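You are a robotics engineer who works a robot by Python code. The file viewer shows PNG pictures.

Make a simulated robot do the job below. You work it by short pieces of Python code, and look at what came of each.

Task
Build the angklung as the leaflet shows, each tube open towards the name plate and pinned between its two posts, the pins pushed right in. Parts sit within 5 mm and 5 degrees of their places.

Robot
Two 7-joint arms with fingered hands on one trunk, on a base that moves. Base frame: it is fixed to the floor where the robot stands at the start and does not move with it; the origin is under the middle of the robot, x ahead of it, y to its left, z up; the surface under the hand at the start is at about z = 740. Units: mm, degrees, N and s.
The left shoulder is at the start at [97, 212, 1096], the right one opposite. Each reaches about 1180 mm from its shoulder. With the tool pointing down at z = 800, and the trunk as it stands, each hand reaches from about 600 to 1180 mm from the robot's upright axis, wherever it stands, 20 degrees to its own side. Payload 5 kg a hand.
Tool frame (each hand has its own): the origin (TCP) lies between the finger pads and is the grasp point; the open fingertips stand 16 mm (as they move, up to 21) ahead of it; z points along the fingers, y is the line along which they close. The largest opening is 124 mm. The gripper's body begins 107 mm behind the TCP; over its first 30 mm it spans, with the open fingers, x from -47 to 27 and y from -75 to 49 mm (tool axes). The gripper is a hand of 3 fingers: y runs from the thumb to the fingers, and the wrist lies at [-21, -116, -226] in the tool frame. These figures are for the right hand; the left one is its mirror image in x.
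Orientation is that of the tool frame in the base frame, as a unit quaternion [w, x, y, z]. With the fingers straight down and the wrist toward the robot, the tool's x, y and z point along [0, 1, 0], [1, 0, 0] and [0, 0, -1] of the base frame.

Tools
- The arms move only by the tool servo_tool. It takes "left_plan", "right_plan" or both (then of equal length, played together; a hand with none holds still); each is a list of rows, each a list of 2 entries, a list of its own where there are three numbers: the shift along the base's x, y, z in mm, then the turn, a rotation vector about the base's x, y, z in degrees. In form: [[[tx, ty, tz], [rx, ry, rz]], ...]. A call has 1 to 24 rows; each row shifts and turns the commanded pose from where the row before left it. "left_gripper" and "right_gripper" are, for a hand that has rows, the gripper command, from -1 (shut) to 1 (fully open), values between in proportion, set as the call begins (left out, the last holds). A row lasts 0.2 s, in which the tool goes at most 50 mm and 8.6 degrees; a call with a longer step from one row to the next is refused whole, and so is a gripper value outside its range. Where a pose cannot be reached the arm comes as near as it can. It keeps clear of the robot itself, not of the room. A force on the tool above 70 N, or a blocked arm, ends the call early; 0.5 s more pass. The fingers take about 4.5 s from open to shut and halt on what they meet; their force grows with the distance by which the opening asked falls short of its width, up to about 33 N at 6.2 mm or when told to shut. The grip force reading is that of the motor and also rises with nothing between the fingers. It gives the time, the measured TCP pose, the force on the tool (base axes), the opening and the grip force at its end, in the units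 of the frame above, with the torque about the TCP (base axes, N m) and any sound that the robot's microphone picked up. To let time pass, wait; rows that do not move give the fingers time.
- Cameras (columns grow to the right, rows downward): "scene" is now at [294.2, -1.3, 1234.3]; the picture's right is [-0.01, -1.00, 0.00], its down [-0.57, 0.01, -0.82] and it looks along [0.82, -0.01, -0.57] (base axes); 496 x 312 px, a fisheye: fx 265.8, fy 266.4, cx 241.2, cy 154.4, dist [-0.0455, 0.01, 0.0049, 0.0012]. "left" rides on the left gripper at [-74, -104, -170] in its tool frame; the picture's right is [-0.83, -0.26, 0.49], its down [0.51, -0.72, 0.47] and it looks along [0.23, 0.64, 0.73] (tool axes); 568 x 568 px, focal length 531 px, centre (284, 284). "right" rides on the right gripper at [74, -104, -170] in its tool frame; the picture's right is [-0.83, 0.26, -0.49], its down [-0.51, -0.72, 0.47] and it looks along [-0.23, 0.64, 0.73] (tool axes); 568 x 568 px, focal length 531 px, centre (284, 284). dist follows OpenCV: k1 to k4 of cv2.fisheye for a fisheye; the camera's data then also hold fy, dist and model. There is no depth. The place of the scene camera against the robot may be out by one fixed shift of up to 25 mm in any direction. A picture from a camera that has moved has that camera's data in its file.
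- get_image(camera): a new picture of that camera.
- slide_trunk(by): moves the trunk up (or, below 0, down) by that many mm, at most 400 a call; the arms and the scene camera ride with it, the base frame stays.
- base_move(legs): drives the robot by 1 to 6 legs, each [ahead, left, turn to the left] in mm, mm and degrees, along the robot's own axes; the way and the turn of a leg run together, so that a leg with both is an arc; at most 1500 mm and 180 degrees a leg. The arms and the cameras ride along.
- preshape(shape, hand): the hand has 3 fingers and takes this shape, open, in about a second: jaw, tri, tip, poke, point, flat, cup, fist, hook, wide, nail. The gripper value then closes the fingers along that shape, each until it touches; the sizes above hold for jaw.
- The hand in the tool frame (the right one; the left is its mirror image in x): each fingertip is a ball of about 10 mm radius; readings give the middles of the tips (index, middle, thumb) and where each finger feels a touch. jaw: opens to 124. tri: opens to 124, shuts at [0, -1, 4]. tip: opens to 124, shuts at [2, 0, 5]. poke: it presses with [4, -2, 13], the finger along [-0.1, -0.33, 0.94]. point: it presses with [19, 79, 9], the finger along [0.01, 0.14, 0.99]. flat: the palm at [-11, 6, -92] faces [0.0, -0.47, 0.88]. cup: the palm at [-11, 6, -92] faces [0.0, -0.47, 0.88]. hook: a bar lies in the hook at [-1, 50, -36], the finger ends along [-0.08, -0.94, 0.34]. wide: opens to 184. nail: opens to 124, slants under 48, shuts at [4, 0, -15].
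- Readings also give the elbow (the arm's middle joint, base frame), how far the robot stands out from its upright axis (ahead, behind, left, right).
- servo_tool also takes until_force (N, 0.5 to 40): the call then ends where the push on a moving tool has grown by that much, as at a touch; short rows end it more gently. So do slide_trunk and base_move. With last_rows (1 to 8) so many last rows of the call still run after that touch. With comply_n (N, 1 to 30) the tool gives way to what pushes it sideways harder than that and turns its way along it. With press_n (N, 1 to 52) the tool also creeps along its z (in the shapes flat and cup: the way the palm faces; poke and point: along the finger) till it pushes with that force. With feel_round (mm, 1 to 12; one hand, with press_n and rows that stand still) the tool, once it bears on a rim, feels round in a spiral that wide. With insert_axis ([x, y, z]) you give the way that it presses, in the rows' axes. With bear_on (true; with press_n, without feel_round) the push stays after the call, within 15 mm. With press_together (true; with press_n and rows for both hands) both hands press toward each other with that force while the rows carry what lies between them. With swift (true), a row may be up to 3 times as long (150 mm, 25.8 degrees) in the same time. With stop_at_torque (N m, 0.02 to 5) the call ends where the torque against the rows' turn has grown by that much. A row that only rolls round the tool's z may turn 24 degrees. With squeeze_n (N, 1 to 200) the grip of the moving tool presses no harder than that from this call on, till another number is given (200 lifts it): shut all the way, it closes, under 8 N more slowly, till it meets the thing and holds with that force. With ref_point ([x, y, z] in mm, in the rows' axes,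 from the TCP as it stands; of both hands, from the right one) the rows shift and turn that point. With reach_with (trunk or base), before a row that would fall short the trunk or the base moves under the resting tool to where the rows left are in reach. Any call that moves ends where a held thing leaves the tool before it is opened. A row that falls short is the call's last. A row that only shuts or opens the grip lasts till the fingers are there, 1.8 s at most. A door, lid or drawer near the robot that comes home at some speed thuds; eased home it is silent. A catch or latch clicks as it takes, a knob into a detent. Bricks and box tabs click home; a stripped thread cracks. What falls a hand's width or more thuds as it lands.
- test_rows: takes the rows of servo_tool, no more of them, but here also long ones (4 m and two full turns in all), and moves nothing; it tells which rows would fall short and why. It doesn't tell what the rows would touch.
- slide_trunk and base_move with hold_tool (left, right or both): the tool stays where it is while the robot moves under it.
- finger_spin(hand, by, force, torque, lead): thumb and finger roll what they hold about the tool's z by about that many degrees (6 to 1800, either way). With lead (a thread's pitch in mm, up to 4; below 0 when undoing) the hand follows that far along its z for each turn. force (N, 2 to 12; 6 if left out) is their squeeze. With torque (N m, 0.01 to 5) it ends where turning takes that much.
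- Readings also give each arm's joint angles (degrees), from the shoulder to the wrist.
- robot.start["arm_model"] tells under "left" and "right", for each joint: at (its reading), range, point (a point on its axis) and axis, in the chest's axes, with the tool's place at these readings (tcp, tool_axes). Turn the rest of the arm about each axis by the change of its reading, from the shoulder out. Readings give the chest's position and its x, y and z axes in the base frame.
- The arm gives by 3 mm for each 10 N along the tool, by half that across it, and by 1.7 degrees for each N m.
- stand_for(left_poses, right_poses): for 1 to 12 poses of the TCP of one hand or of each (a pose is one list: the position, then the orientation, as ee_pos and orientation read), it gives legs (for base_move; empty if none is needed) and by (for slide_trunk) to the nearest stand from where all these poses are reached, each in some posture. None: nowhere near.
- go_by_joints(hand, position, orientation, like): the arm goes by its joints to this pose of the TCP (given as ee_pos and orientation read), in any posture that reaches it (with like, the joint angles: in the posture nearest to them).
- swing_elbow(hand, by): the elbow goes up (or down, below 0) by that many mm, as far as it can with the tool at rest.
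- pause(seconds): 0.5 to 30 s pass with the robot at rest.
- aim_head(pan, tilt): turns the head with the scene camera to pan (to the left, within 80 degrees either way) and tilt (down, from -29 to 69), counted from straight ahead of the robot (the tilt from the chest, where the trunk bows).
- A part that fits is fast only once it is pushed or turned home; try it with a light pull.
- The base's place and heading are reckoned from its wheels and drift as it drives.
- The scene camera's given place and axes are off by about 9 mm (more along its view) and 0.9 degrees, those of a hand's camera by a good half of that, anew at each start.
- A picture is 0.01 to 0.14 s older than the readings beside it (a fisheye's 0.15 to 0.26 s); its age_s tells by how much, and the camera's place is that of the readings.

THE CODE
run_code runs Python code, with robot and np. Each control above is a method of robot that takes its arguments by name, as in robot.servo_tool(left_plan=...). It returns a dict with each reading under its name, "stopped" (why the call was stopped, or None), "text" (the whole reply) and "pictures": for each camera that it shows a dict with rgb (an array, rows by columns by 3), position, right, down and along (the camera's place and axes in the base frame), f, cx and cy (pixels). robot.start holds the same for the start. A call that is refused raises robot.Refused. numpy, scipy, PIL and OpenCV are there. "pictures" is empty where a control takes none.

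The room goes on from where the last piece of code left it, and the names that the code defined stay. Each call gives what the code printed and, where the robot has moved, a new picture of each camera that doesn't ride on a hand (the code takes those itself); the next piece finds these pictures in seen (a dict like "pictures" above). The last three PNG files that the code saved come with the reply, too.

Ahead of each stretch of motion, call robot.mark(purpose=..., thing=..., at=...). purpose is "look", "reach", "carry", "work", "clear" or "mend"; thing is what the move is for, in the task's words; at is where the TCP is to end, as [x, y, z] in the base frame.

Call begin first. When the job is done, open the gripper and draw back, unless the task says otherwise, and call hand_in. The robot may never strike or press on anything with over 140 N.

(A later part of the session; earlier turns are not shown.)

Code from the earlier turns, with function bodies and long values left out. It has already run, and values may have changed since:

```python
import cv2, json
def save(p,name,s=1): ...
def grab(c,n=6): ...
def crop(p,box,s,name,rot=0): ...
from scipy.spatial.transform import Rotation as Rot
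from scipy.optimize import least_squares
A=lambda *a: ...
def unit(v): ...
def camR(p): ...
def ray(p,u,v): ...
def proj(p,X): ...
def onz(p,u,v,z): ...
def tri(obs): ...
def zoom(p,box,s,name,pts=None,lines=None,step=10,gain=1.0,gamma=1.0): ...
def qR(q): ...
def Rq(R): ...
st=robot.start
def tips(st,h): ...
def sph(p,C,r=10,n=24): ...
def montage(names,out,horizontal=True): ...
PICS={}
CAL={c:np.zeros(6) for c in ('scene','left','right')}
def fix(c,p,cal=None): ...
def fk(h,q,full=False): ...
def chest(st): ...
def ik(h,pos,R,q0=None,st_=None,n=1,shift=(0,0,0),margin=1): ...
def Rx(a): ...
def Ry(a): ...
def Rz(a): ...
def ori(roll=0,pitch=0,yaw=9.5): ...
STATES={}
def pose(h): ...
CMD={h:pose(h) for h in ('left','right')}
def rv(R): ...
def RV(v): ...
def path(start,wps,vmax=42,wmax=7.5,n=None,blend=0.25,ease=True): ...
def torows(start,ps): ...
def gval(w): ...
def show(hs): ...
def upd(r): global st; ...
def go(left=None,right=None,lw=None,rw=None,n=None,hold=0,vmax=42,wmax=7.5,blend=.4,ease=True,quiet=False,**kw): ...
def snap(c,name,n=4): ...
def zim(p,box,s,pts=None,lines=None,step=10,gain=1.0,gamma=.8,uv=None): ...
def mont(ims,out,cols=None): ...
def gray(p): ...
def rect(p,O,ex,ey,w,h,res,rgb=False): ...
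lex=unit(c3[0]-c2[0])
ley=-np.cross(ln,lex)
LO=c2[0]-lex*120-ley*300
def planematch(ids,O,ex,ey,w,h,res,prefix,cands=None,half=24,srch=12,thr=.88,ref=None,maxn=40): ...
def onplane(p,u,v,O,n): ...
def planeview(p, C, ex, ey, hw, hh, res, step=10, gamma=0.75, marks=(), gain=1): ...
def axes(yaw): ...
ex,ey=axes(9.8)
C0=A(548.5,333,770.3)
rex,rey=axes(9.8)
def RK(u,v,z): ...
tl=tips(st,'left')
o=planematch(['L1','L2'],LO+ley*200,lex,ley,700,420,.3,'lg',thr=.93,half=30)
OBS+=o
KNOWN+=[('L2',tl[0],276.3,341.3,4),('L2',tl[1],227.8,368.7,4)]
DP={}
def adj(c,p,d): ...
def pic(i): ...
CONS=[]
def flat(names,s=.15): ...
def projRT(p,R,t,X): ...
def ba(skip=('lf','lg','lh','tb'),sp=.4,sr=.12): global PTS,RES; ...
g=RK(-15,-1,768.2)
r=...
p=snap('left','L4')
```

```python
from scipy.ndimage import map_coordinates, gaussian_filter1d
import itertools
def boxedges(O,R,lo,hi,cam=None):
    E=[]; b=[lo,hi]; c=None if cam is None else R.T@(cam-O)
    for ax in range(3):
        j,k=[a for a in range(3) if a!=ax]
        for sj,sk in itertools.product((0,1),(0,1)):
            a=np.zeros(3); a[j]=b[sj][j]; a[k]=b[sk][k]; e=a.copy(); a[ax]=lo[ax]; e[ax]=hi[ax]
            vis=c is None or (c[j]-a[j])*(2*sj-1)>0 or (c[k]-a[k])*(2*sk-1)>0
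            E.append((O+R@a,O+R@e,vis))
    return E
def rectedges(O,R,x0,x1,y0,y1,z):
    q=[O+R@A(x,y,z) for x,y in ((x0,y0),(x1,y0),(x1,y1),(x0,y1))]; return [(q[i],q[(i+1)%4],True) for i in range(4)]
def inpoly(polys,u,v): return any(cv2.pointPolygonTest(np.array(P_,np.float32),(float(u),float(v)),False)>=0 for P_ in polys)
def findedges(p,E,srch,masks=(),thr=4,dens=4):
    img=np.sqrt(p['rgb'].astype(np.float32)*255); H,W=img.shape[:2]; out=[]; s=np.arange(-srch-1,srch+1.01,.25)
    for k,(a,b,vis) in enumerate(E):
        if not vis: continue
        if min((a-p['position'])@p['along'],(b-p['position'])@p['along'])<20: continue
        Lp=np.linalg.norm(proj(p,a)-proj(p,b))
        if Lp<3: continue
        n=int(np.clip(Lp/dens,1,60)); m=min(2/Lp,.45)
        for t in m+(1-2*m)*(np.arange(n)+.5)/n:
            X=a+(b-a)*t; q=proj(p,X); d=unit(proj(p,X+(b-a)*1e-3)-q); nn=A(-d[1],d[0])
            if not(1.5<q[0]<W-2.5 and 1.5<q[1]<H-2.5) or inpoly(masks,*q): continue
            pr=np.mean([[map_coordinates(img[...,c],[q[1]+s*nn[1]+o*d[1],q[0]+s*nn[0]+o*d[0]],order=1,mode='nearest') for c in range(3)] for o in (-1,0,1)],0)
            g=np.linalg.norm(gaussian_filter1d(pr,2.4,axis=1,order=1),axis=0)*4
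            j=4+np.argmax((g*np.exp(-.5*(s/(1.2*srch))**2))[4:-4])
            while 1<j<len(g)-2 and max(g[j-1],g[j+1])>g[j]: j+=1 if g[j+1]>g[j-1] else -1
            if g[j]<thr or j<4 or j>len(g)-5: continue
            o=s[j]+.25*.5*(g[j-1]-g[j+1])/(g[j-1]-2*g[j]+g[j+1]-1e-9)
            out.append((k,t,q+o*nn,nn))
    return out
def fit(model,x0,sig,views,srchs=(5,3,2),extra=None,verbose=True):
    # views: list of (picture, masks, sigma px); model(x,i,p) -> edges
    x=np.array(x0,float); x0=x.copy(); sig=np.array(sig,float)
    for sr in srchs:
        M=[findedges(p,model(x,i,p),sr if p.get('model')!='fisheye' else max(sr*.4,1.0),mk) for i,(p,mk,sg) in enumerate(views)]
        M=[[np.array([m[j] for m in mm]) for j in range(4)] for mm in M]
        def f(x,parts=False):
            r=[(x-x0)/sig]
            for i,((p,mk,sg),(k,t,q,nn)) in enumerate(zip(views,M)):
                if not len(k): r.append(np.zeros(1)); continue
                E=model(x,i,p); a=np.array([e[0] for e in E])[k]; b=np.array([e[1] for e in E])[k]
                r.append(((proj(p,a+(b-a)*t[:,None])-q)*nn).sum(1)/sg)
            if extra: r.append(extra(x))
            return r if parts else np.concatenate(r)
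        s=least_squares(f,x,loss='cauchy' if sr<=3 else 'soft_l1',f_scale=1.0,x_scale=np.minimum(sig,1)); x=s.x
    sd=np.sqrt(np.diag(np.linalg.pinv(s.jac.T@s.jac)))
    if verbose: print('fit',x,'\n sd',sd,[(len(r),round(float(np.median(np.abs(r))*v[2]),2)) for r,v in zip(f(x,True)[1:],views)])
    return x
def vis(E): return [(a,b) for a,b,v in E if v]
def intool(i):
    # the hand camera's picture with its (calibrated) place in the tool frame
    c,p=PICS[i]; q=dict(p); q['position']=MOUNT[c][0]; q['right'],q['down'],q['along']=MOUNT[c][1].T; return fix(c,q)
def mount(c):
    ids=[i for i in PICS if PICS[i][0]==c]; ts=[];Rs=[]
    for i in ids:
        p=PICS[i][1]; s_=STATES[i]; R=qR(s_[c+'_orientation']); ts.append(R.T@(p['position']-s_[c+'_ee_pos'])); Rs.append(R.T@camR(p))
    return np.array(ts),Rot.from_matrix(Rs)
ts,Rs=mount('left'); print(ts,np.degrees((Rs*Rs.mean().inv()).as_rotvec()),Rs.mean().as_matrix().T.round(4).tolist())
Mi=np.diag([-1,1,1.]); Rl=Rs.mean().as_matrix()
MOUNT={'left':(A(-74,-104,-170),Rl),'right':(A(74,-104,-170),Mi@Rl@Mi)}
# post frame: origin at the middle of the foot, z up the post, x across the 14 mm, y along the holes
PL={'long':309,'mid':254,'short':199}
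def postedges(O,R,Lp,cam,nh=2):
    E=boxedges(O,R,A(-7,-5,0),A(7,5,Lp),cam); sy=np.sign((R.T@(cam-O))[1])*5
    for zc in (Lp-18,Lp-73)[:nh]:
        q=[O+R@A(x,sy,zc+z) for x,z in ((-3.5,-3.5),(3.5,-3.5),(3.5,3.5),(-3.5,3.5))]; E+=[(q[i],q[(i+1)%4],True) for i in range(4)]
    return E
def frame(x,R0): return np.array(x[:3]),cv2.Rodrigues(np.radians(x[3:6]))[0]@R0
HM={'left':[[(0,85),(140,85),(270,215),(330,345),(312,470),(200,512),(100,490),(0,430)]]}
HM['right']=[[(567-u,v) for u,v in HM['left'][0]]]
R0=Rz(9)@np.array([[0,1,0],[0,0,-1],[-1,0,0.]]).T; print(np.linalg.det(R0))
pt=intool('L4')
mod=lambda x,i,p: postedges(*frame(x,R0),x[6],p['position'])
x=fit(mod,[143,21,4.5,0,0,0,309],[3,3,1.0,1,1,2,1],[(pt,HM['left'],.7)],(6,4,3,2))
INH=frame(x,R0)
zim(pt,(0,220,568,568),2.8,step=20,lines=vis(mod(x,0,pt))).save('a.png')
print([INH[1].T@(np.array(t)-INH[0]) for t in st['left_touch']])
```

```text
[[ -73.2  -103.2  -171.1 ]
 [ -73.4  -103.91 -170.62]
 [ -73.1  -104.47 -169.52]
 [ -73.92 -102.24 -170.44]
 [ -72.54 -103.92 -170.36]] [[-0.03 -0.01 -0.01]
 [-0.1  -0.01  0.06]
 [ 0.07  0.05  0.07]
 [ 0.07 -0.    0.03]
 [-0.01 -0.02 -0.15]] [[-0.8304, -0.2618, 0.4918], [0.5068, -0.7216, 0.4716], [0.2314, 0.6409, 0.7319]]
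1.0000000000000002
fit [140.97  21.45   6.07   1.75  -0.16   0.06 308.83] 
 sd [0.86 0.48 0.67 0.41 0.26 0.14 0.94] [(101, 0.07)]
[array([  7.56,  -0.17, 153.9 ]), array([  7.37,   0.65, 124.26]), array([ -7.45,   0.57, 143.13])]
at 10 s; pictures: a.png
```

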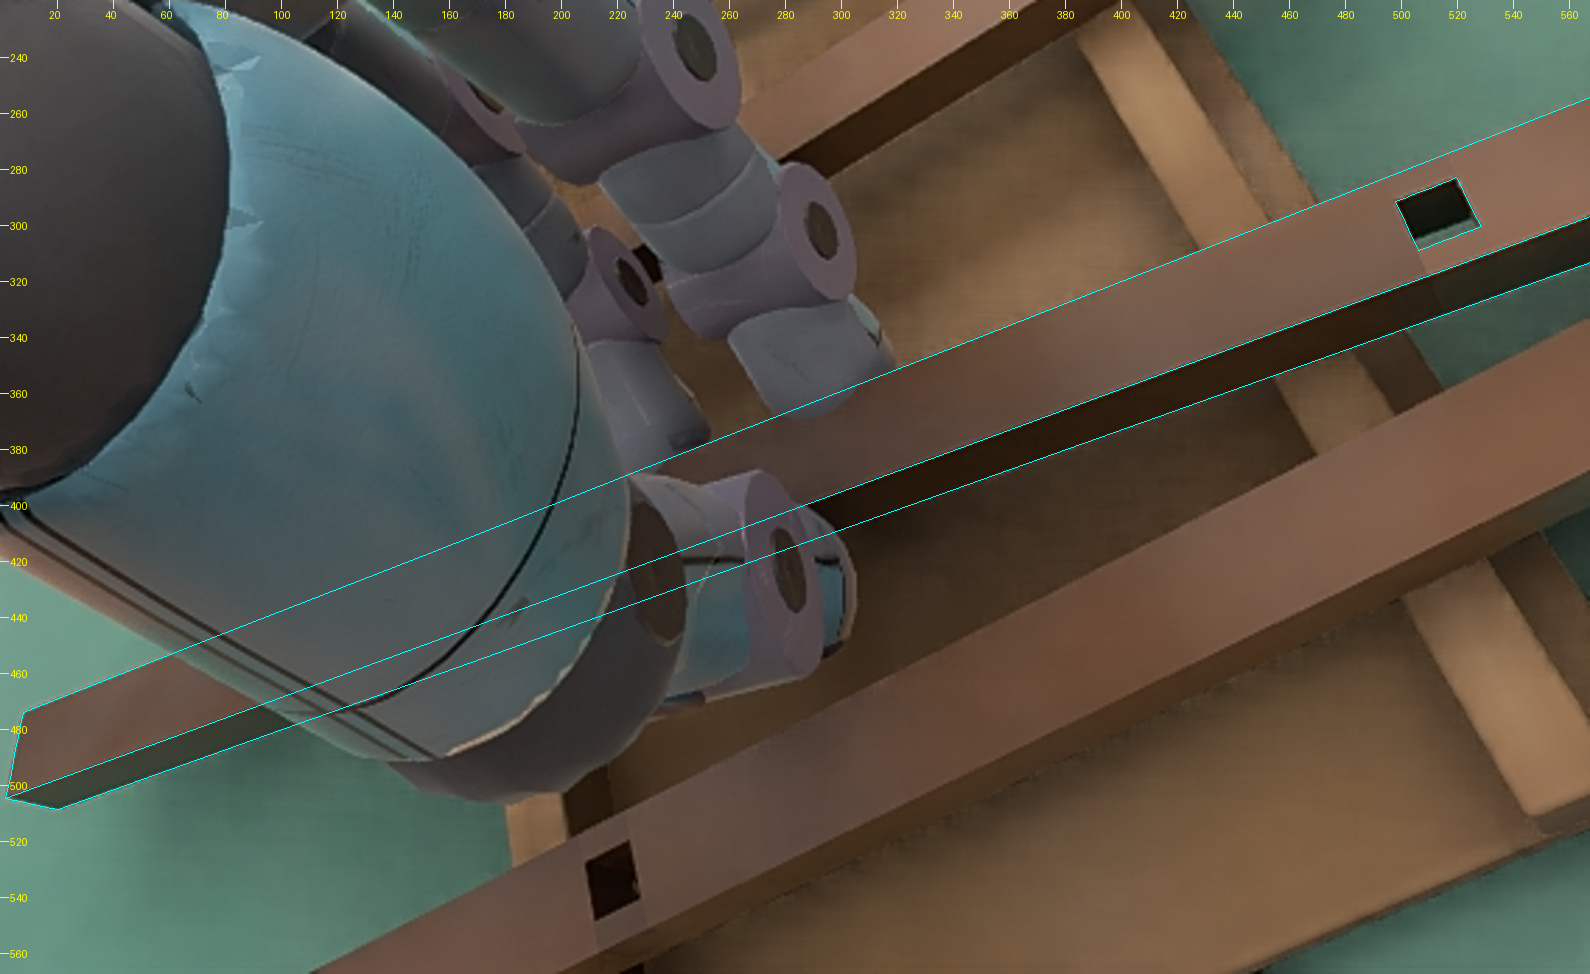

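```python
# base frame: origin at the middle of the beam's top, x to the back, y to the left
def baseedges(x,cam):
    O=np.array(x[:3]); R=Rz(x[3]); hl,hw,hh,fl,fw,sp,sx,sy,tx,t1,t2,t3=x[4:16]
    E=boxedges(O,R,A(-hw,-hl,-hh),A(hw,hl,0),cam)
    for s in (-1,1):
        for sx_ in (-1,1):
            q=[O+R@A(a,b,-hh) for a,b in ((sx_*(hw+5 if sx_<0 else fl-12),s*hl),(sx_*fl,s*hl),(sx_*fl,s*(hl-fw)),(sx_*(hw+5 if sx_<0 else fl-12),s*(hl-fw)))]
            E+=[(q[i],q[i+1],True) for i in range(3)]
    for k in range(4): E+=rectedges(O,R,-sx,sx,(1.5-k)*sp-sy,(1.5-k)*sp+sy,0)
    for k,t in enumerate((t1,t2,t3)): E+=rectedges(O,R,-tx,tx,(1-k)*sp-t,(1-k)*sp+t,0)
    return E
S=pic('S0')
c=onz(S,241.5,245,790)
xb0=[*c,9.8,125,24,40,73,35,66.5,7.5,5.5,3.5,14,12.5,11]
xb=fit(lambda x,i,p:baseedges(x,p['position']),xb0,[8,8,8,2,4,3,8,5,3,2,1,1,1,2,2,2],[(S,[],.5),(pic('L0'),[],.7)],(6,5,4,3),extra=lambda x:A((x[2]-x[6]-749.5)/1))
zim(S,(172,215,312,300),10,lines=vis(baseedges(xb,S['position']))).save('a.png')
def BF(x,y,z): return np.array(xb[:3])+Rz(xb[3])@A(x,y,z)
def sock(k,z=0): return BF(0,(2.5-k)*xb[9],z)
def toolfor(O,R,inh): Rt=R@inh[1].T; return np.array(O)-Rt@inh[0],Rt
T2=toolfor(sock(2,12),Rz(xb[3]),INH); print(T2[0],rv(T2[1]@CMD['left'][1].T))
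Ro=ori(0,-20,60); po=BF(0,45,5)-Ro@A(55,100,140); print(po)
print(ik('left',*T2),ik('right',po,Ro))
def between(a,b,u): return RV(rv(b@a.T)*u)@a
p0,R0_=CMD['left']
WL=[(p0+A(0,0,45),R0_),(p0+A(15,-60,130),between(R0_,T2[1],.25)),(T2[0]+A(0,0,35),T2[1]),T2]
WR=[(po,Ro)]
def test(left=None,right=None):
    a={}
    for h,w in (('left',left),('right',right)):
        if w: a[h+'_plan']=torows(CMD[h],[(np.array(p,float),R) for p,R in w])
    if len(a)==2:
        n=max(len(v) for v in a.values())
        for v in a.values(): v+=[[[0,0,0],[0,0,0]]]*(n-len(v))
    print(robot.test_rows(**a)['text'])
test(WL,WR)
```

```text
fit [628.29  -3.59 793.03   9.65 123.89  24.11  43.73  69.39  37.47  66.18   5.57   3.84   3.14  14.    12.5   11.  ] 
 sd [0.47 0.3  0.68 0.1  0.38 0.18 0.45 0.26 0.8  0.51 0.55 0.49 0.33 2.   2.   2.  ] [(161, 0.16), (14, 0.14)]
[622.73  34.12 947.66] [-89.17  -9.45   8.34]
[ 597.45 -109.58  895.39]
[(np.float64(0.0), array([ 47.,  43., -22., 138.,  35., -37., 112.]), array([198., 527., 749.]), array([463., 232., 946.]))] [(np.float64(0.2), array([ 167.,   62., -142.,  133.,  -94.,   11., -171.]), array([ 297., -625., 1233.]), array([ 523., -281., 1068.]))]
every row is in reach
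left fingertips at the last pose, as now bent (base frame): [[636.0, 33.0, 960.0], [636.0, 33.0, 931.0], [608.0, 29.0, 949.0]]
right fingertips at the last pose, as now bent (base frame): [[624.0, -45.0, 917.0], [646.0, -56.0, 916.0], [564.0, -166.0, 870.0]]
at 10 s; pictures: scene, a.png
```

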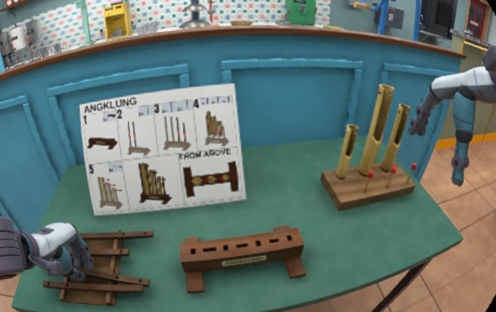

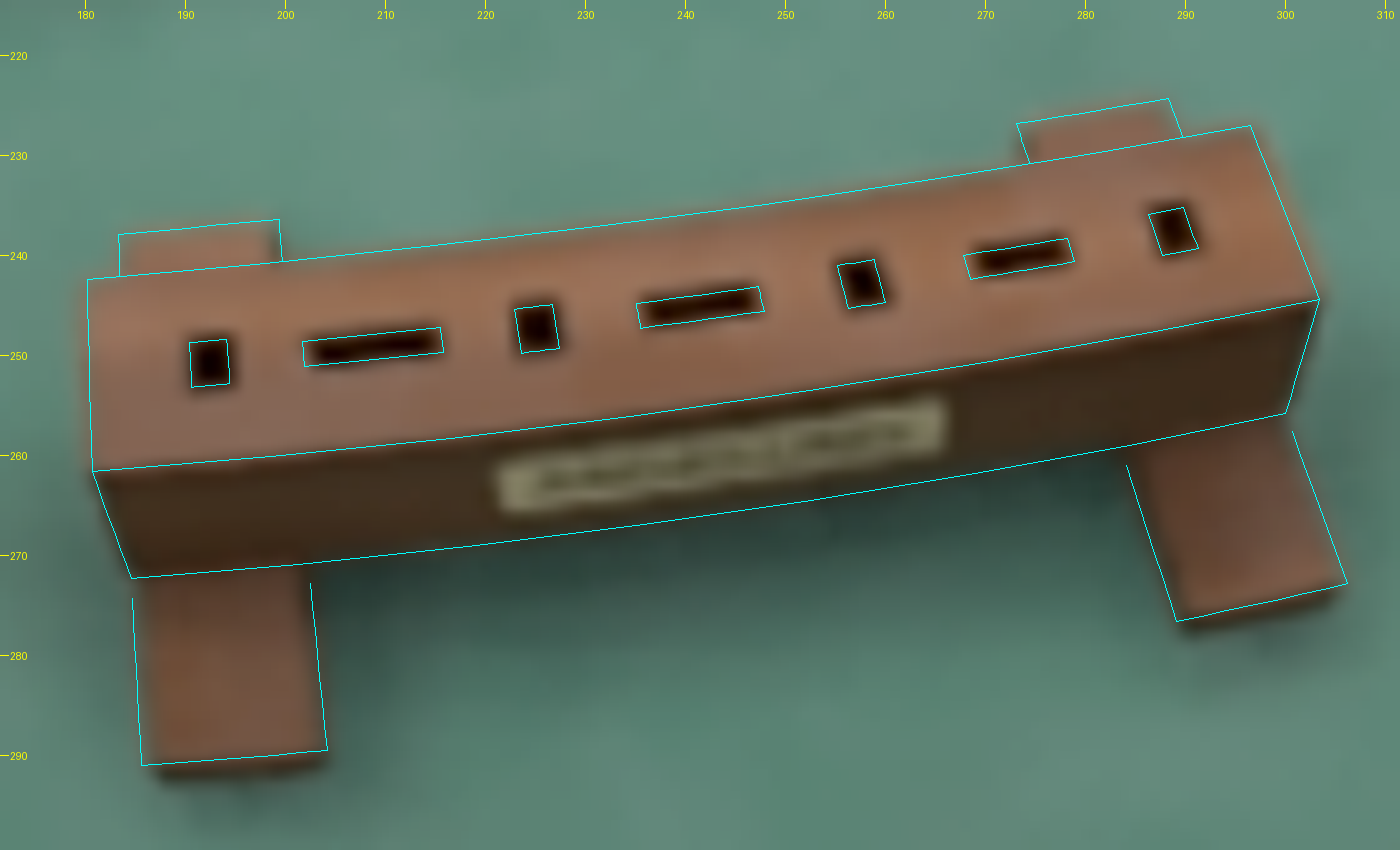

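```python
for ro,pi,ya in [(30,-10,30),(40,0,25),(30,0,20),(45,0,15),(30,-10,40)]:
    Ro=ori(ro,pi,ya); po=BF(0,55,5)-Ro@A(25,100,150); cam=po+Ro@A(74,-104,-170); d=unit(sock(2)-cam)
    print(ro,pi,ya,po,'az',np.degrees(np.arctan2(d[1],d[0])).round(),'el',np.degrees(np.arcsin(d[2])).round(),ik('right',po,Ro))
```

```text
30 -10 30 [554.64 -86.83 898.42] az 47.0 el -46.0 [(np.float64(0.0), array([  64.,   55.,  -24.,  139., -110.,   65., -136.]), array([ 262., -595.,  861.]), array([ 482., -267., 1063.]))]
40 0 25 [577.28 -96.37 896.87] az 62.0 el -49.0 [(np.float64(0.0), array([  64.,   50.,  -21.,  130.,  -99.,   71., -138.]), array([ 277., -570.,  834.]), array([ 541., -291., 1056.]))]
30 0 20 [558.16 -74.39 915.43] az 46.0 el -54.0 [(np.float64(0.0), array([  72.,   49.,  -26.,  138., -111.,   80., -125.]), array([ 318., -560.,  853.]), array([ 494., -237., 1100.]))]
45 0 15 [554.51 -94.78 886.42] az 55.0 el -45.0 [(np.float64(0.0), array([  57.,   57.,  -21.,  137., -106.,   59., -124.]), array([ 227., -607.,  858.]), array([ 488., -293., 1031.]))]
30 -10 40 [579.49 -95.93 898.42] az 58.0 el -47.0 [(np.float64(0.0), array([  67.,   52.,  -24.,  131.,  -98.,   66., -152.]), array([ 283., -582.,  855.]), array([ 539., -286., 1063.]))]
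at 10 s; pictures: none, as the robot has not moved
```

```python
Ro=ori(40,0,25); po=BF(0,55,5)-Ro@A(25,100,150)
robot.mark(purpose='carry',thing='long post',at=T2[0].tolist())
r=go(left=WL,right=[(po,Ro)],rw=20,n=22)
def settle(s=.5): return upd(robot.pause(seconds=s))
pl=snap('left','L5'); pr=snap('right','R5'); snap('scene','S5')
mont([zim(pl,(0,0,568,568),1.6,step=40,lines=vis(baseedges(xb,pl['position']))),zim(pr,(0,0,568,568),1.6,step=40,lines=vis(baseedges(xb,pr['position'])))],'a.png')
```

```text
t 14.6 stopped None chest [80.2, 0.4, 1107.6] base [-3.9, -0.4, -0.1]
left [621.2  34.9 950.7] dpos [-1.53  0.78  3.04] drot [ 0.14  0.2  -0.28] F [-0.2, 0.6, -0.9] M [-0.03, -0.01, -0.01] w 5.6 gf 32.7
  tips [[-3.0, 14.2, 4.7], [16.3, 12.7, 3.9], [-3.1, -13.7, 3.2]] q [58.1, 56.0, -37.1, 138.6, 19.2, -29.7, 137.2] elb [229.9, 596.3, 841.0]
right [575.9 -95.8 899.2] dpos [-1.38  0.57  2.33] drot [ 0.05  0.11 -0.19] F [-0.1, 0.0, -1.0] M [-0.02, -0.01, -0.01] w 18.9 gf 0.1
  tips [[7.8, 19.1, 5.0], [-14.8, 19.6, 5.3], [0.2, -21.2, 4.2]] q [64.9, 51.1, -21.4, 130.6, -98.3, 69.7, -137.4] elb [277.0, -576.5, 841.1]
   left_touch [[-4.0, 8.1, 4.8], [14.1, 4.6, 3.9], [-1.1, -7.7, 3.8]]
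   left joints allow a turn about the tool's z of [360.0, -160.0]
   right joints allow a turn about the tool's z of [340.0, -20.0]
at 15 s; pictures: scene, a.png
```

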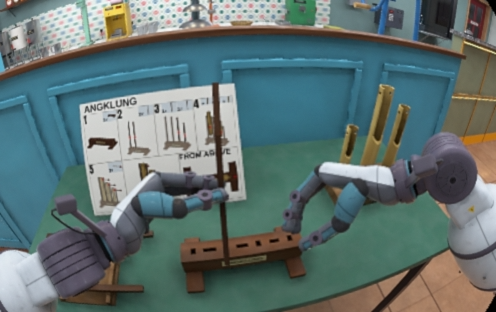

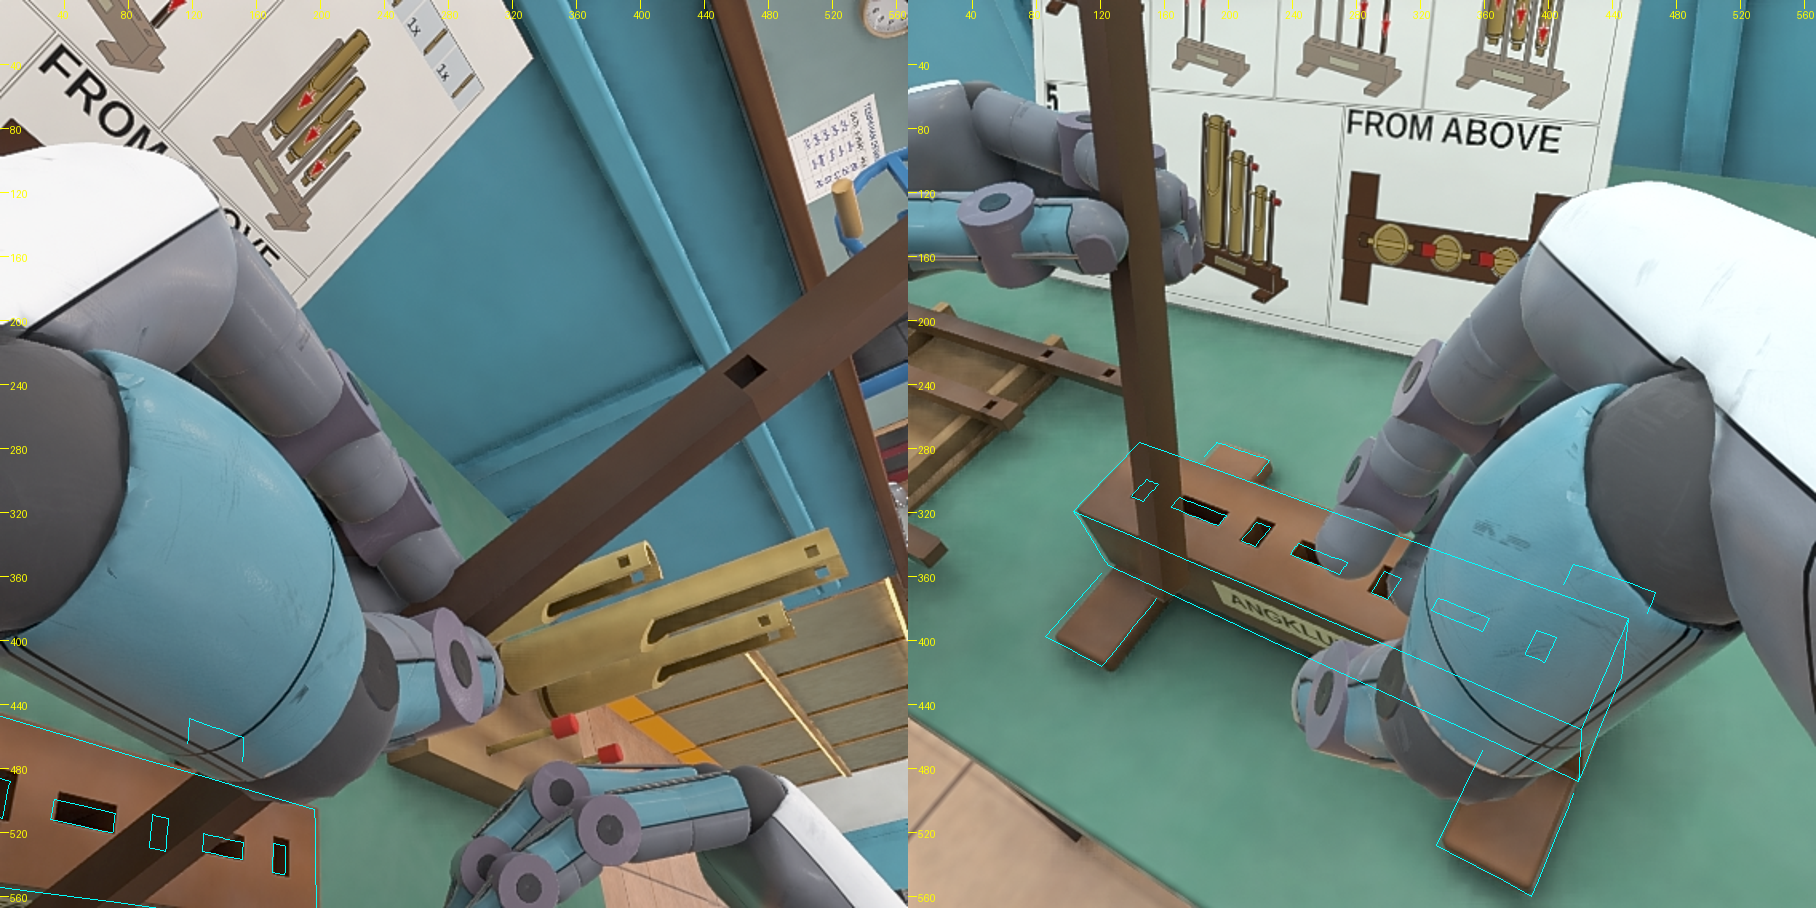

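```python
r=go(left=[],lw=0,n=3,squeeze_n=12)
pl=snap('left','L6'); pr=snap('right','R6'); snap('scene','S6'); show(['right'])
mont([zim(pl,(0,0,568,568),1.6,step=40),zim(pr,(0,0,568,568),1.6,step=40)],'a.png')
```

```text
t 15.6 stopped None chest [80.1, 0.5, 1107.6] base [-3.9, -0.4, -0.1]
left [621.   35.  950.8] dpos [-1.73  0.88  3.14] drot [ 0.25  0.21 -0.3 ] F [0.6, -0.1, 0.0] M [0.02, 0.0, 0.01] w 7.8 gf 12.5
  tips [[-8.9, 12.8, 4.9], [15.1, 16.1, 4.2], [1.9, -15.6, 2.9]] q [58.1, 56.0, -37.1, 138.6, 19.2, -29.7, 137.2] elb [229.9, 596.3, 841.0]
   left_mean force [0.02, -0.21, -0.21]
   left_touch [[-7.9, 5.8, 4.7], [16.5, 8.5, 3.6], [1.0, -7.1, 4.0]]
   right_mean force [-0.15, 0.24, 0.26]
   left joints allow a turn about the tool's z of [360.0, -160.0]
t 15.6 stopped None chest [80.1, 0.5, 1107.6] base [-3.9, -0.4, -0.1]
right [575.7 -95.8 899.2] dpos [-1.58  0.57  2.33] drot [ 0.02  0.13 -0.28] F [-0.3, -0.8, 0.7] M [0.01, 0.01, -0.02] w 18.9 gf 0.2
  tips [[7.8, 19.1, 5.0], [-14.8, 19.6, 5.3], [0.2, -21.2, 4.2]] q [64.9, 51.1, -21.4, 130.6, -98.3, 69.7, -137.3] elb [277.0, -576.5, 841.1]
   left_mean force [0.02, -0.21, -0.21]
   left_touch [[-7.9, 5.8, 4.7], [16.5, 8.5, 3.6], [1.0, -7.1, 4.0]]
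   right_mean force [-0.15, 0.24, 0.26]
   left joints allow a turn about the tool's z of [360.0, -160.0]
at 16 s; pictures: scene, a.png
```

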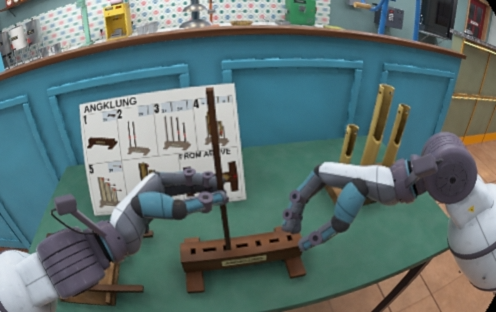

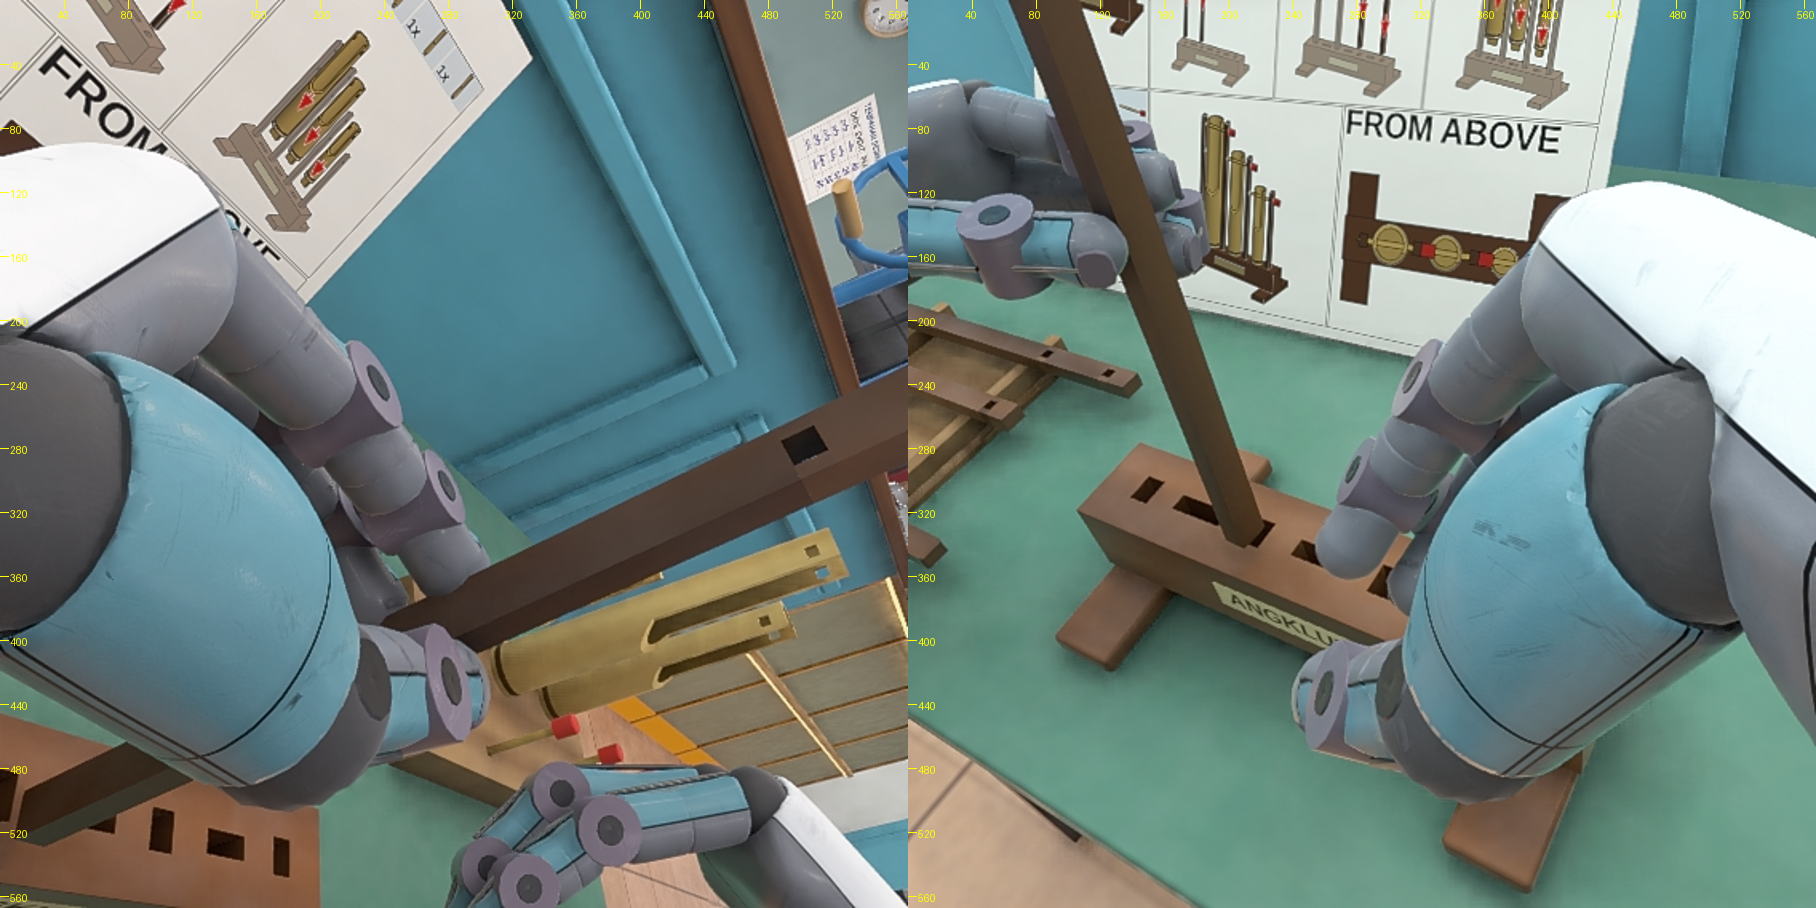

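```python
lf=np.array([v for k,v in PTS.items() if k[:2] in('lf','lg')]); cc=lf.mean(0); ln=np.linalg.svd(lf-cc)[2][2]; ln*=np.sign(ln[2])
lex=unit(np.cross([0,0,1],ln)); lex*=-np.sign(lex[1]); ley=np.cross(ln,lex); ley*=-np.sign(ley[2]); LO=LO-ln*((LO-cc)@ln); print(lex,ley,np.std((lf-cc)@ln))
def track(i,names,ex,ey,half=22,srch=12,res=.5,thr=.9):
    out=[]; p=pic(i); m=half+srch; cache={}
    for n in names:
        X=PTS[n]; q=proj(p,X)
        if (X-p['position'])@p['along']<50 or min(q)<10 or max(q)>558: continue
        if any(o[0]==i and o[1]==n for o in OBS): continue
        o=[o for o in OBS if o[1]==n and o[0][0]!='S'][0]; pr=cache.setdefault(o[0],pic(o[0])); Y=onplane(pr,o[2],o[3],X,np.cross(ex,ey))
        a,b=[rect(pp,Y-(ex+ey)*m*res,ex,ey,2*m+1,2*m+1,res) for pp in (pr,p)]
        if b.min()<=0: continue
        pa,pb=[np.linalg.norm(X-pp['position'])/pp['f']/res for pp in (pr,p)]; bb=max(pa,pb)*.9
        T=cv2.GaussianBlur(a,(0,0),np.sqrt(bb*bb-.49*pa*pa))[srch:-srch,srch:-srch]; I=cv2.GaussianBlur(b,(0,0),np.sqrt(bb*bb-.49*pb*pb))
        c=cv2.matchTemplate(I,T,cv2.TM_CCOEFF_NORMED); _,mx,_,(u,v)=cv2.minMaxLoc(c)
        if mx<thr or u in(0,2*srch) or v in (0,2*srch): continue
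        dx=u-srch+.5*(c[v,u-1]-c[v,u+1])/(c[v,u-1]-2*mx+c[v,u+1]); dy=v-srch+.5*(c[v-1,u]-c[v+1,u])/(c[v-1,u]-2*mx+c[v+1,u])
        out.append((i,n,*proj(p,Y+dx*res*ex+dy*res*ey),.5))
    return out
leaf=lambda:[k for k in PTS if k[:2] in('lf','lg','lh')]
for i in ('L6','R6','L4'):
    o=track(i,leaf(),lex,ley); print(i,len(o)); OBS+=o
pl,pr=pic('L6'),pic('R6')
mont([zim(pr,(85,265,245,425),5.5),zim(pl,(0,430,210,568),4.2)],'a.png')
mont([zim(pl,(230,320,540,490),5.5)],'b.png')
mont([zim(pr,(30,200,160,280),7)],'c.png')
```

```text
[ 0.19 -0.98  0.  ] [-0.49 -0.1  -0.87] 0.6233105457353569
L6 2
R6 14
L4 7
at 16 s; pictures: a.png, b.png, c.png
```

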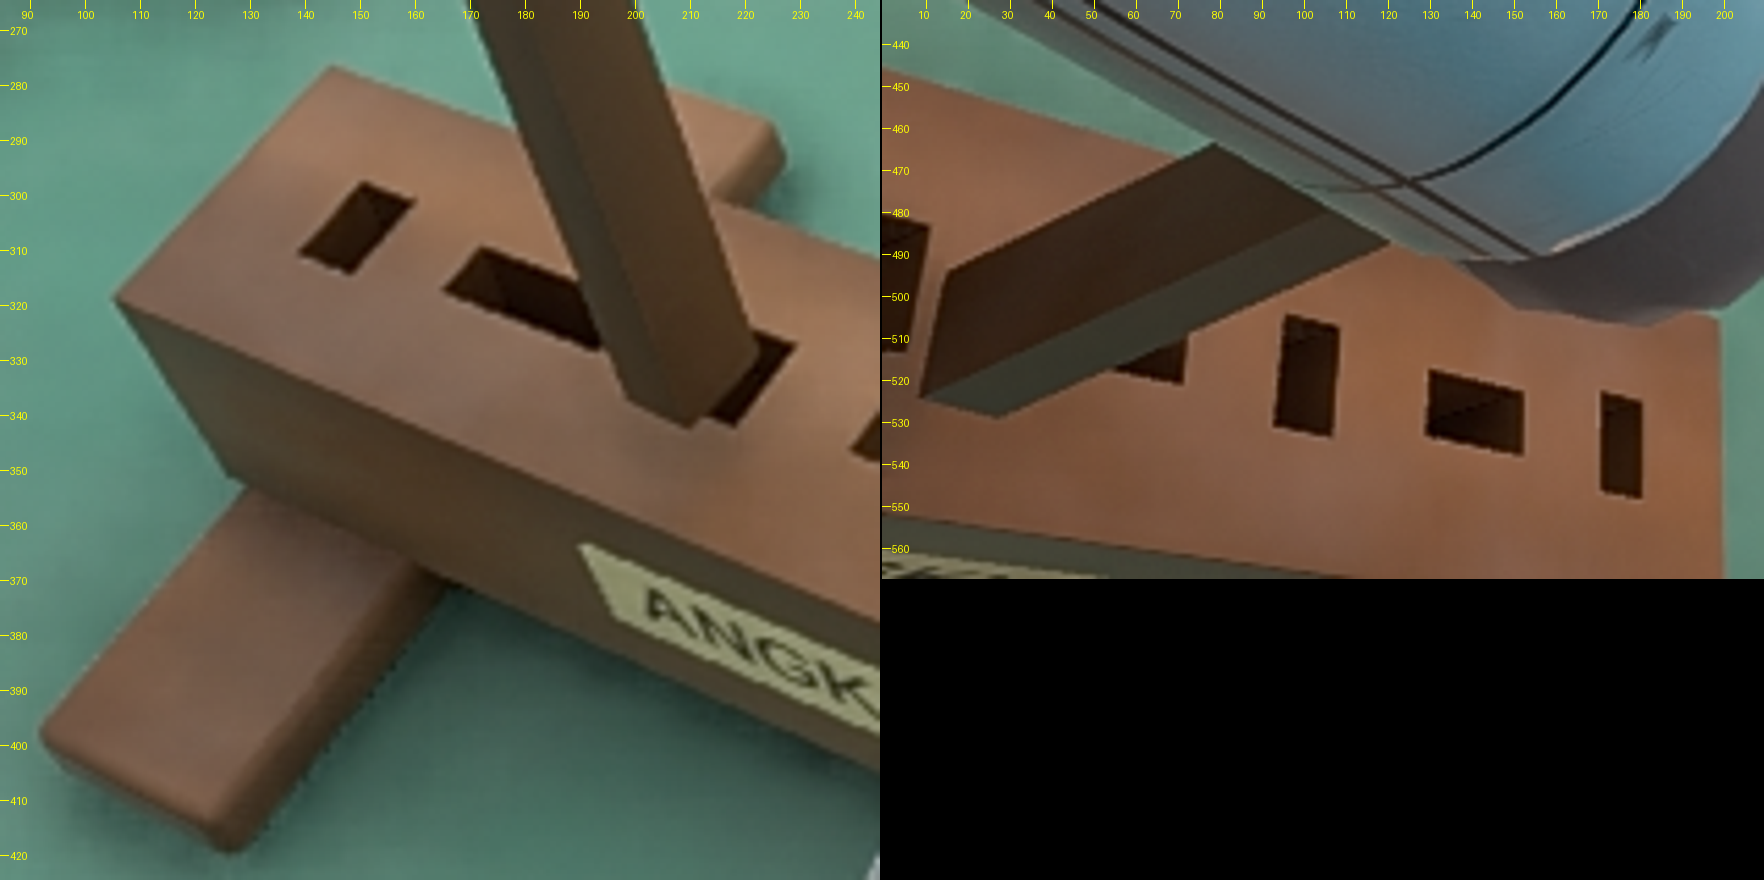

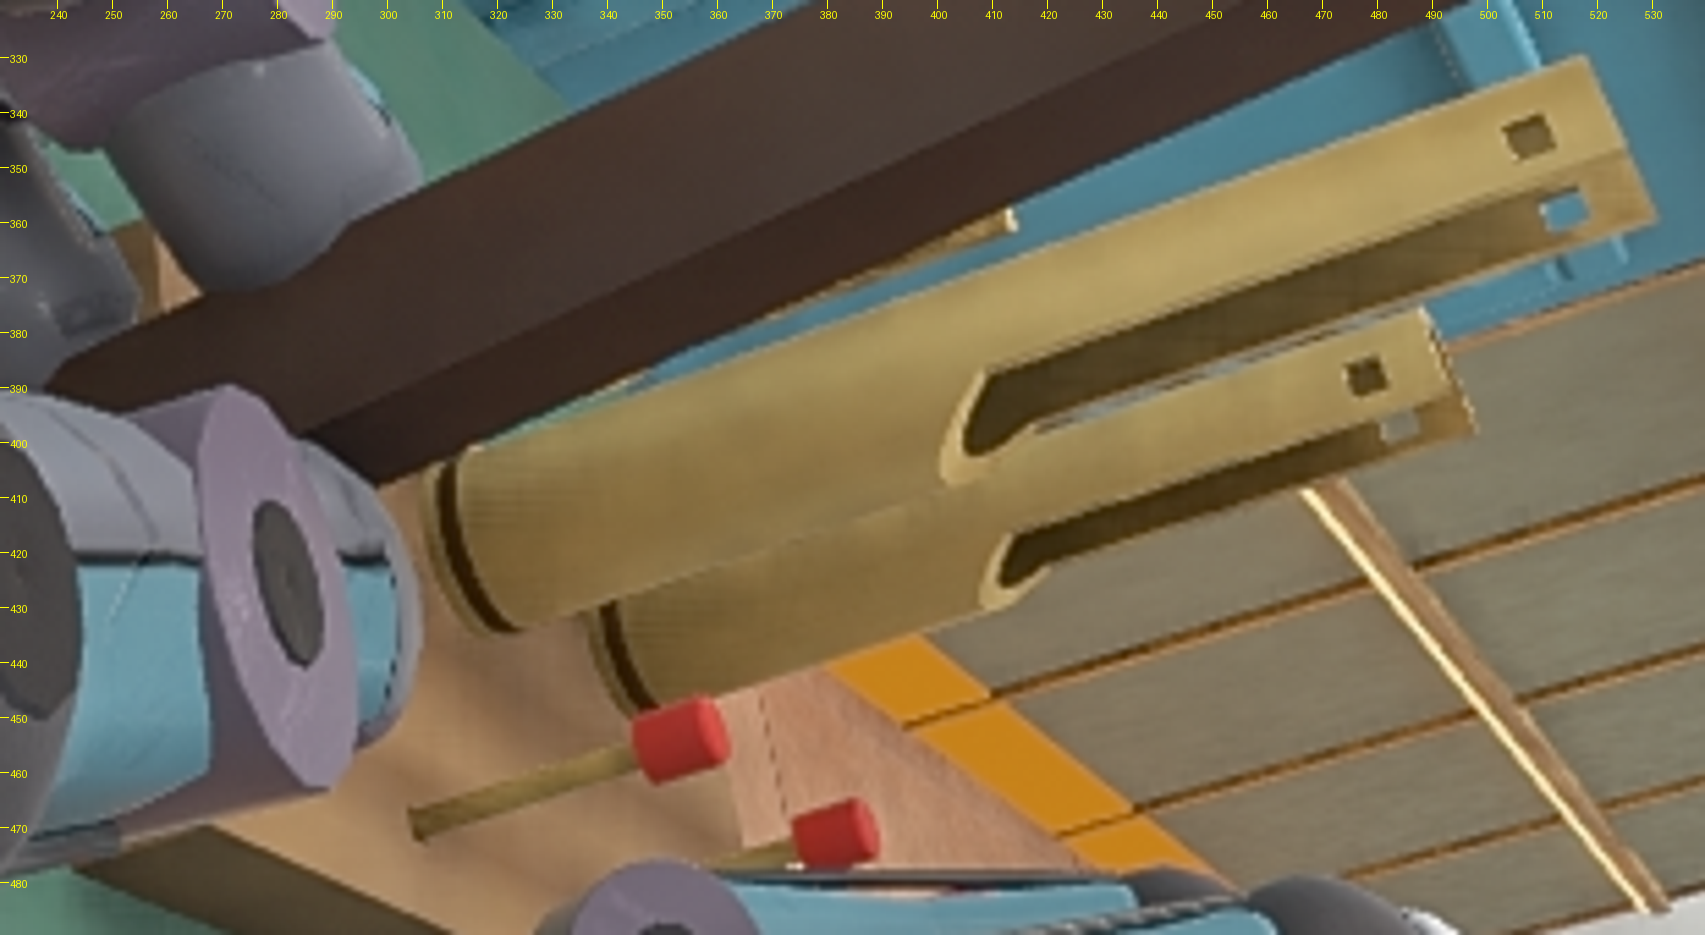

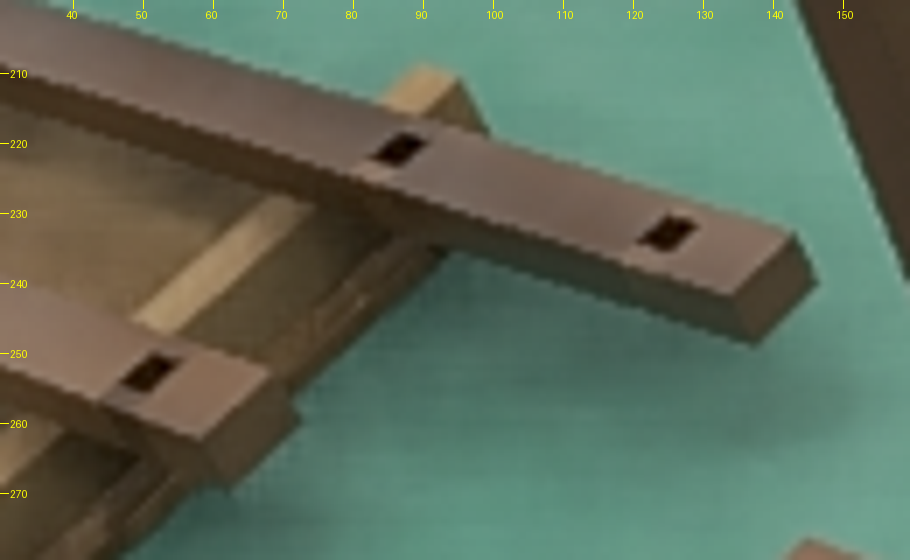

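```python
for k,uv in enumerate([(192.6,250.6),(209,249.2),(225.2,247.1),(241.5,245),(257.7,242.6),(273.6,240),(288.9,237.3)]): OBS.append(('S0',f'bs{k}',*uv,.4))
OBS+=[('R6','bs0',149.4,305.9,.5),('R6','bs2',218.6,333,.7),('L6','bs4',100.6,518.8,.5),('L6','bs5',140.8,527.6,.6),('L6','bs6',175.5,535.4,.5),
('R6','A_h1',124.8,232.9,.5),('R6','A_h2',86.7,220.8,.5),('R6','B_h1',50.9,252.8,.5),('R6','A_c1',142.8,232.6,.5),('R6','A_c2',133.6,241.8,.5),('R6','A_c3',137.2,249.2,.5),('R6','B_c1',68.3,252.3,.5),('R6','B_c2',58,262.3,.5),
('L6','pin1_head',353.4,454,.6),('L6','pin1_hole',304.8,469,.8),('L6','pin2_head',381.3,471.6,.7),('L6','long_lhole',507.7,344.4,.6),('L6','long_lcorner',525,346.3,1),('L6','long_rcorner',531,359,1),('L6','st_fl_top',242,477,1),
('L6','mid_lhole',478,388,.6),('S0','mid_lhole',398.7,111.3,.6)]
OBS+=planematch(['L0','L6','R6','S1'],LO,lex,ley,900,640,.5,'lh',thr=.93,half=16,srch=10,cands=[(720,180),(750,200),(712,228),(740,240),(765,255),(700,310),(785,320),(565,360),(610,360),(690,358),(790,358),(655,108),(715,105),(765,105)])
def basecons(X):
    Q=np.array([X[f'bs{k}'] for k in (0,2,4,5,6)]); t=A(0,2,4,5,6)[:,None]/6
    return np.concatenate([(Q-(Q[0]*(1-t)+Q[-1]*t))[1:-1].ravel(),[Q[0,2]-Q[-1,2]]])/.1
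CONS.append(basecons)
CONS.append(lambda X:A(np.linalg.norm(X['A_h1']-X['A_h2'])-55)/.15)
ba()
```

```text
outlier L6 st_fl_top [  2.93 -13.11]
  outlier S0 st_fl_top [-3.12  3.58]
rms 0.7561351691848069
scene [  5.62 -12.93  17.33  -0.06  -0.91  -0.05] [1.75 1.78 0.97 0.18 0.16 0.09]
left [ 1.52  2.94  7.87 -0.14  0.25 -0.05] [0.92 0.81 0.84 0.11 0.15 0.1 ]
right [ 2.8   1.12 -5.68 -0.38 -0.14  0.35] [1.49 1.36 1.19 0.19 0.2  0.16]
L0 [-0.04  0.01 -0.09  0.    0.   -0.02]
L1 [-0.47 -0.17 -0.41  0.02  0.1  -0.02]
L2 [ 0.67  0.12  0.3  -0.04 -0.03  0.03]
L4 [-0.01  0.04  0.09  0.01 -0.02  0.01]
L6 [-0.07 -0.02 -0.02  0.   -0.01  0.05]
R0 [-0.11 -0.05 -0.01 -0.08  0.05  0.02]
R6 [ 0.08 -0.01  0.04  0.1   0.06 -0.04]
S0 [ 0.02 -0.   -0.04  0.    0.01 -0.  ]
S1 [-0.02  0.    0.04 -0.   -0.01  0.01]
A_c1 [681.02 203.43 767.86] [1.06 0.57 0.94]
A_c2 [667.13 201.08 767.8 ] [1.03 0.57 0.94]
A_c3 [667.22 201.11 757.94] [1.05 0.58 1.01]
A_h1 [671.01 219.93 767.86] [1.04 0.57 0.93]
A_h2 [661.79 274.22 767.81] [1.07 0.6  0.94]
B_c1 [622.33 249.07 767.85] [0.99 0.61 0.95]
B_c2 [608.62 246.71 767.76] [0.97 0.62 0.95]
B_c3 [608.41 246.93 758.45] [1.09 0.64 1.36]
B_h1 [612.27 265.72 767.8 ] [0.98 0.64 0.95]
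C_h1 [572.42 202.93 767.82] [1.02 0.79 0.95]
C_h2 [562.87 257.09 767.83] [0.9  0.67 0.95]
D_h2 [504.24 374.54 767.82] [0.91 1.02 0.95]
bs0 [611.44  94.6  794.16] [0.94 0.85 0.92]
bs2 [622.83  29.33 794.15] [0.92 0.7  0.92]
bs4 [634.24 -35.92 794.16] [0.95 0.73 0.92]
bs5 [639.93 -68.55 794.16] [0.98 0.81 0.92]
bs6 [ 645.62 -101.18  794.16] [1.02 0.92 0.92]
foot_bl [675.41 128.76 750.72] [1.71 0.76 3.25]
foot_br [682.14  95.72 749.36] [1.74 0.79 3.23]
long_lcorner [ 869.64 -352.46 1042.21] [2.54 1.57 1.3 ]
long_lhole [ 874.83 -346.08 1027.23] [2.3  1.51 1.23]
long_rcorner [ 873.8  -385.63 1043.1 ] [2.68 1.79 1.35]
mid_lhole [ 889.59 -432.4   972.27] [3.73 4.34 1.72]
pin1_head [ 799.4  -337.38  831.84] [1.93 1.52 1.69]
pin1_hole [ 799.25 -337.18  769.43] [2.09 1.67 2.07]
pin2_head [ 814.26 -421.43  831.41] [2.25 1.99 2.01]
pin2_hole [ 814.92 -421.61  768.6 ] [4.42 2.95 5.38]
st_bl_top [ 894.37 -234.18  767.09] [4.51 1.48 4.48]
st_fl_bot [ 764.96 -256.88  737.77] [3.02 1.44 4.27]
st_fl_top [ 779.75 -257.14  740.8 ] [2.76 1.55 3.45]
at 16 s; pictures: none, as the robot has not moved
```

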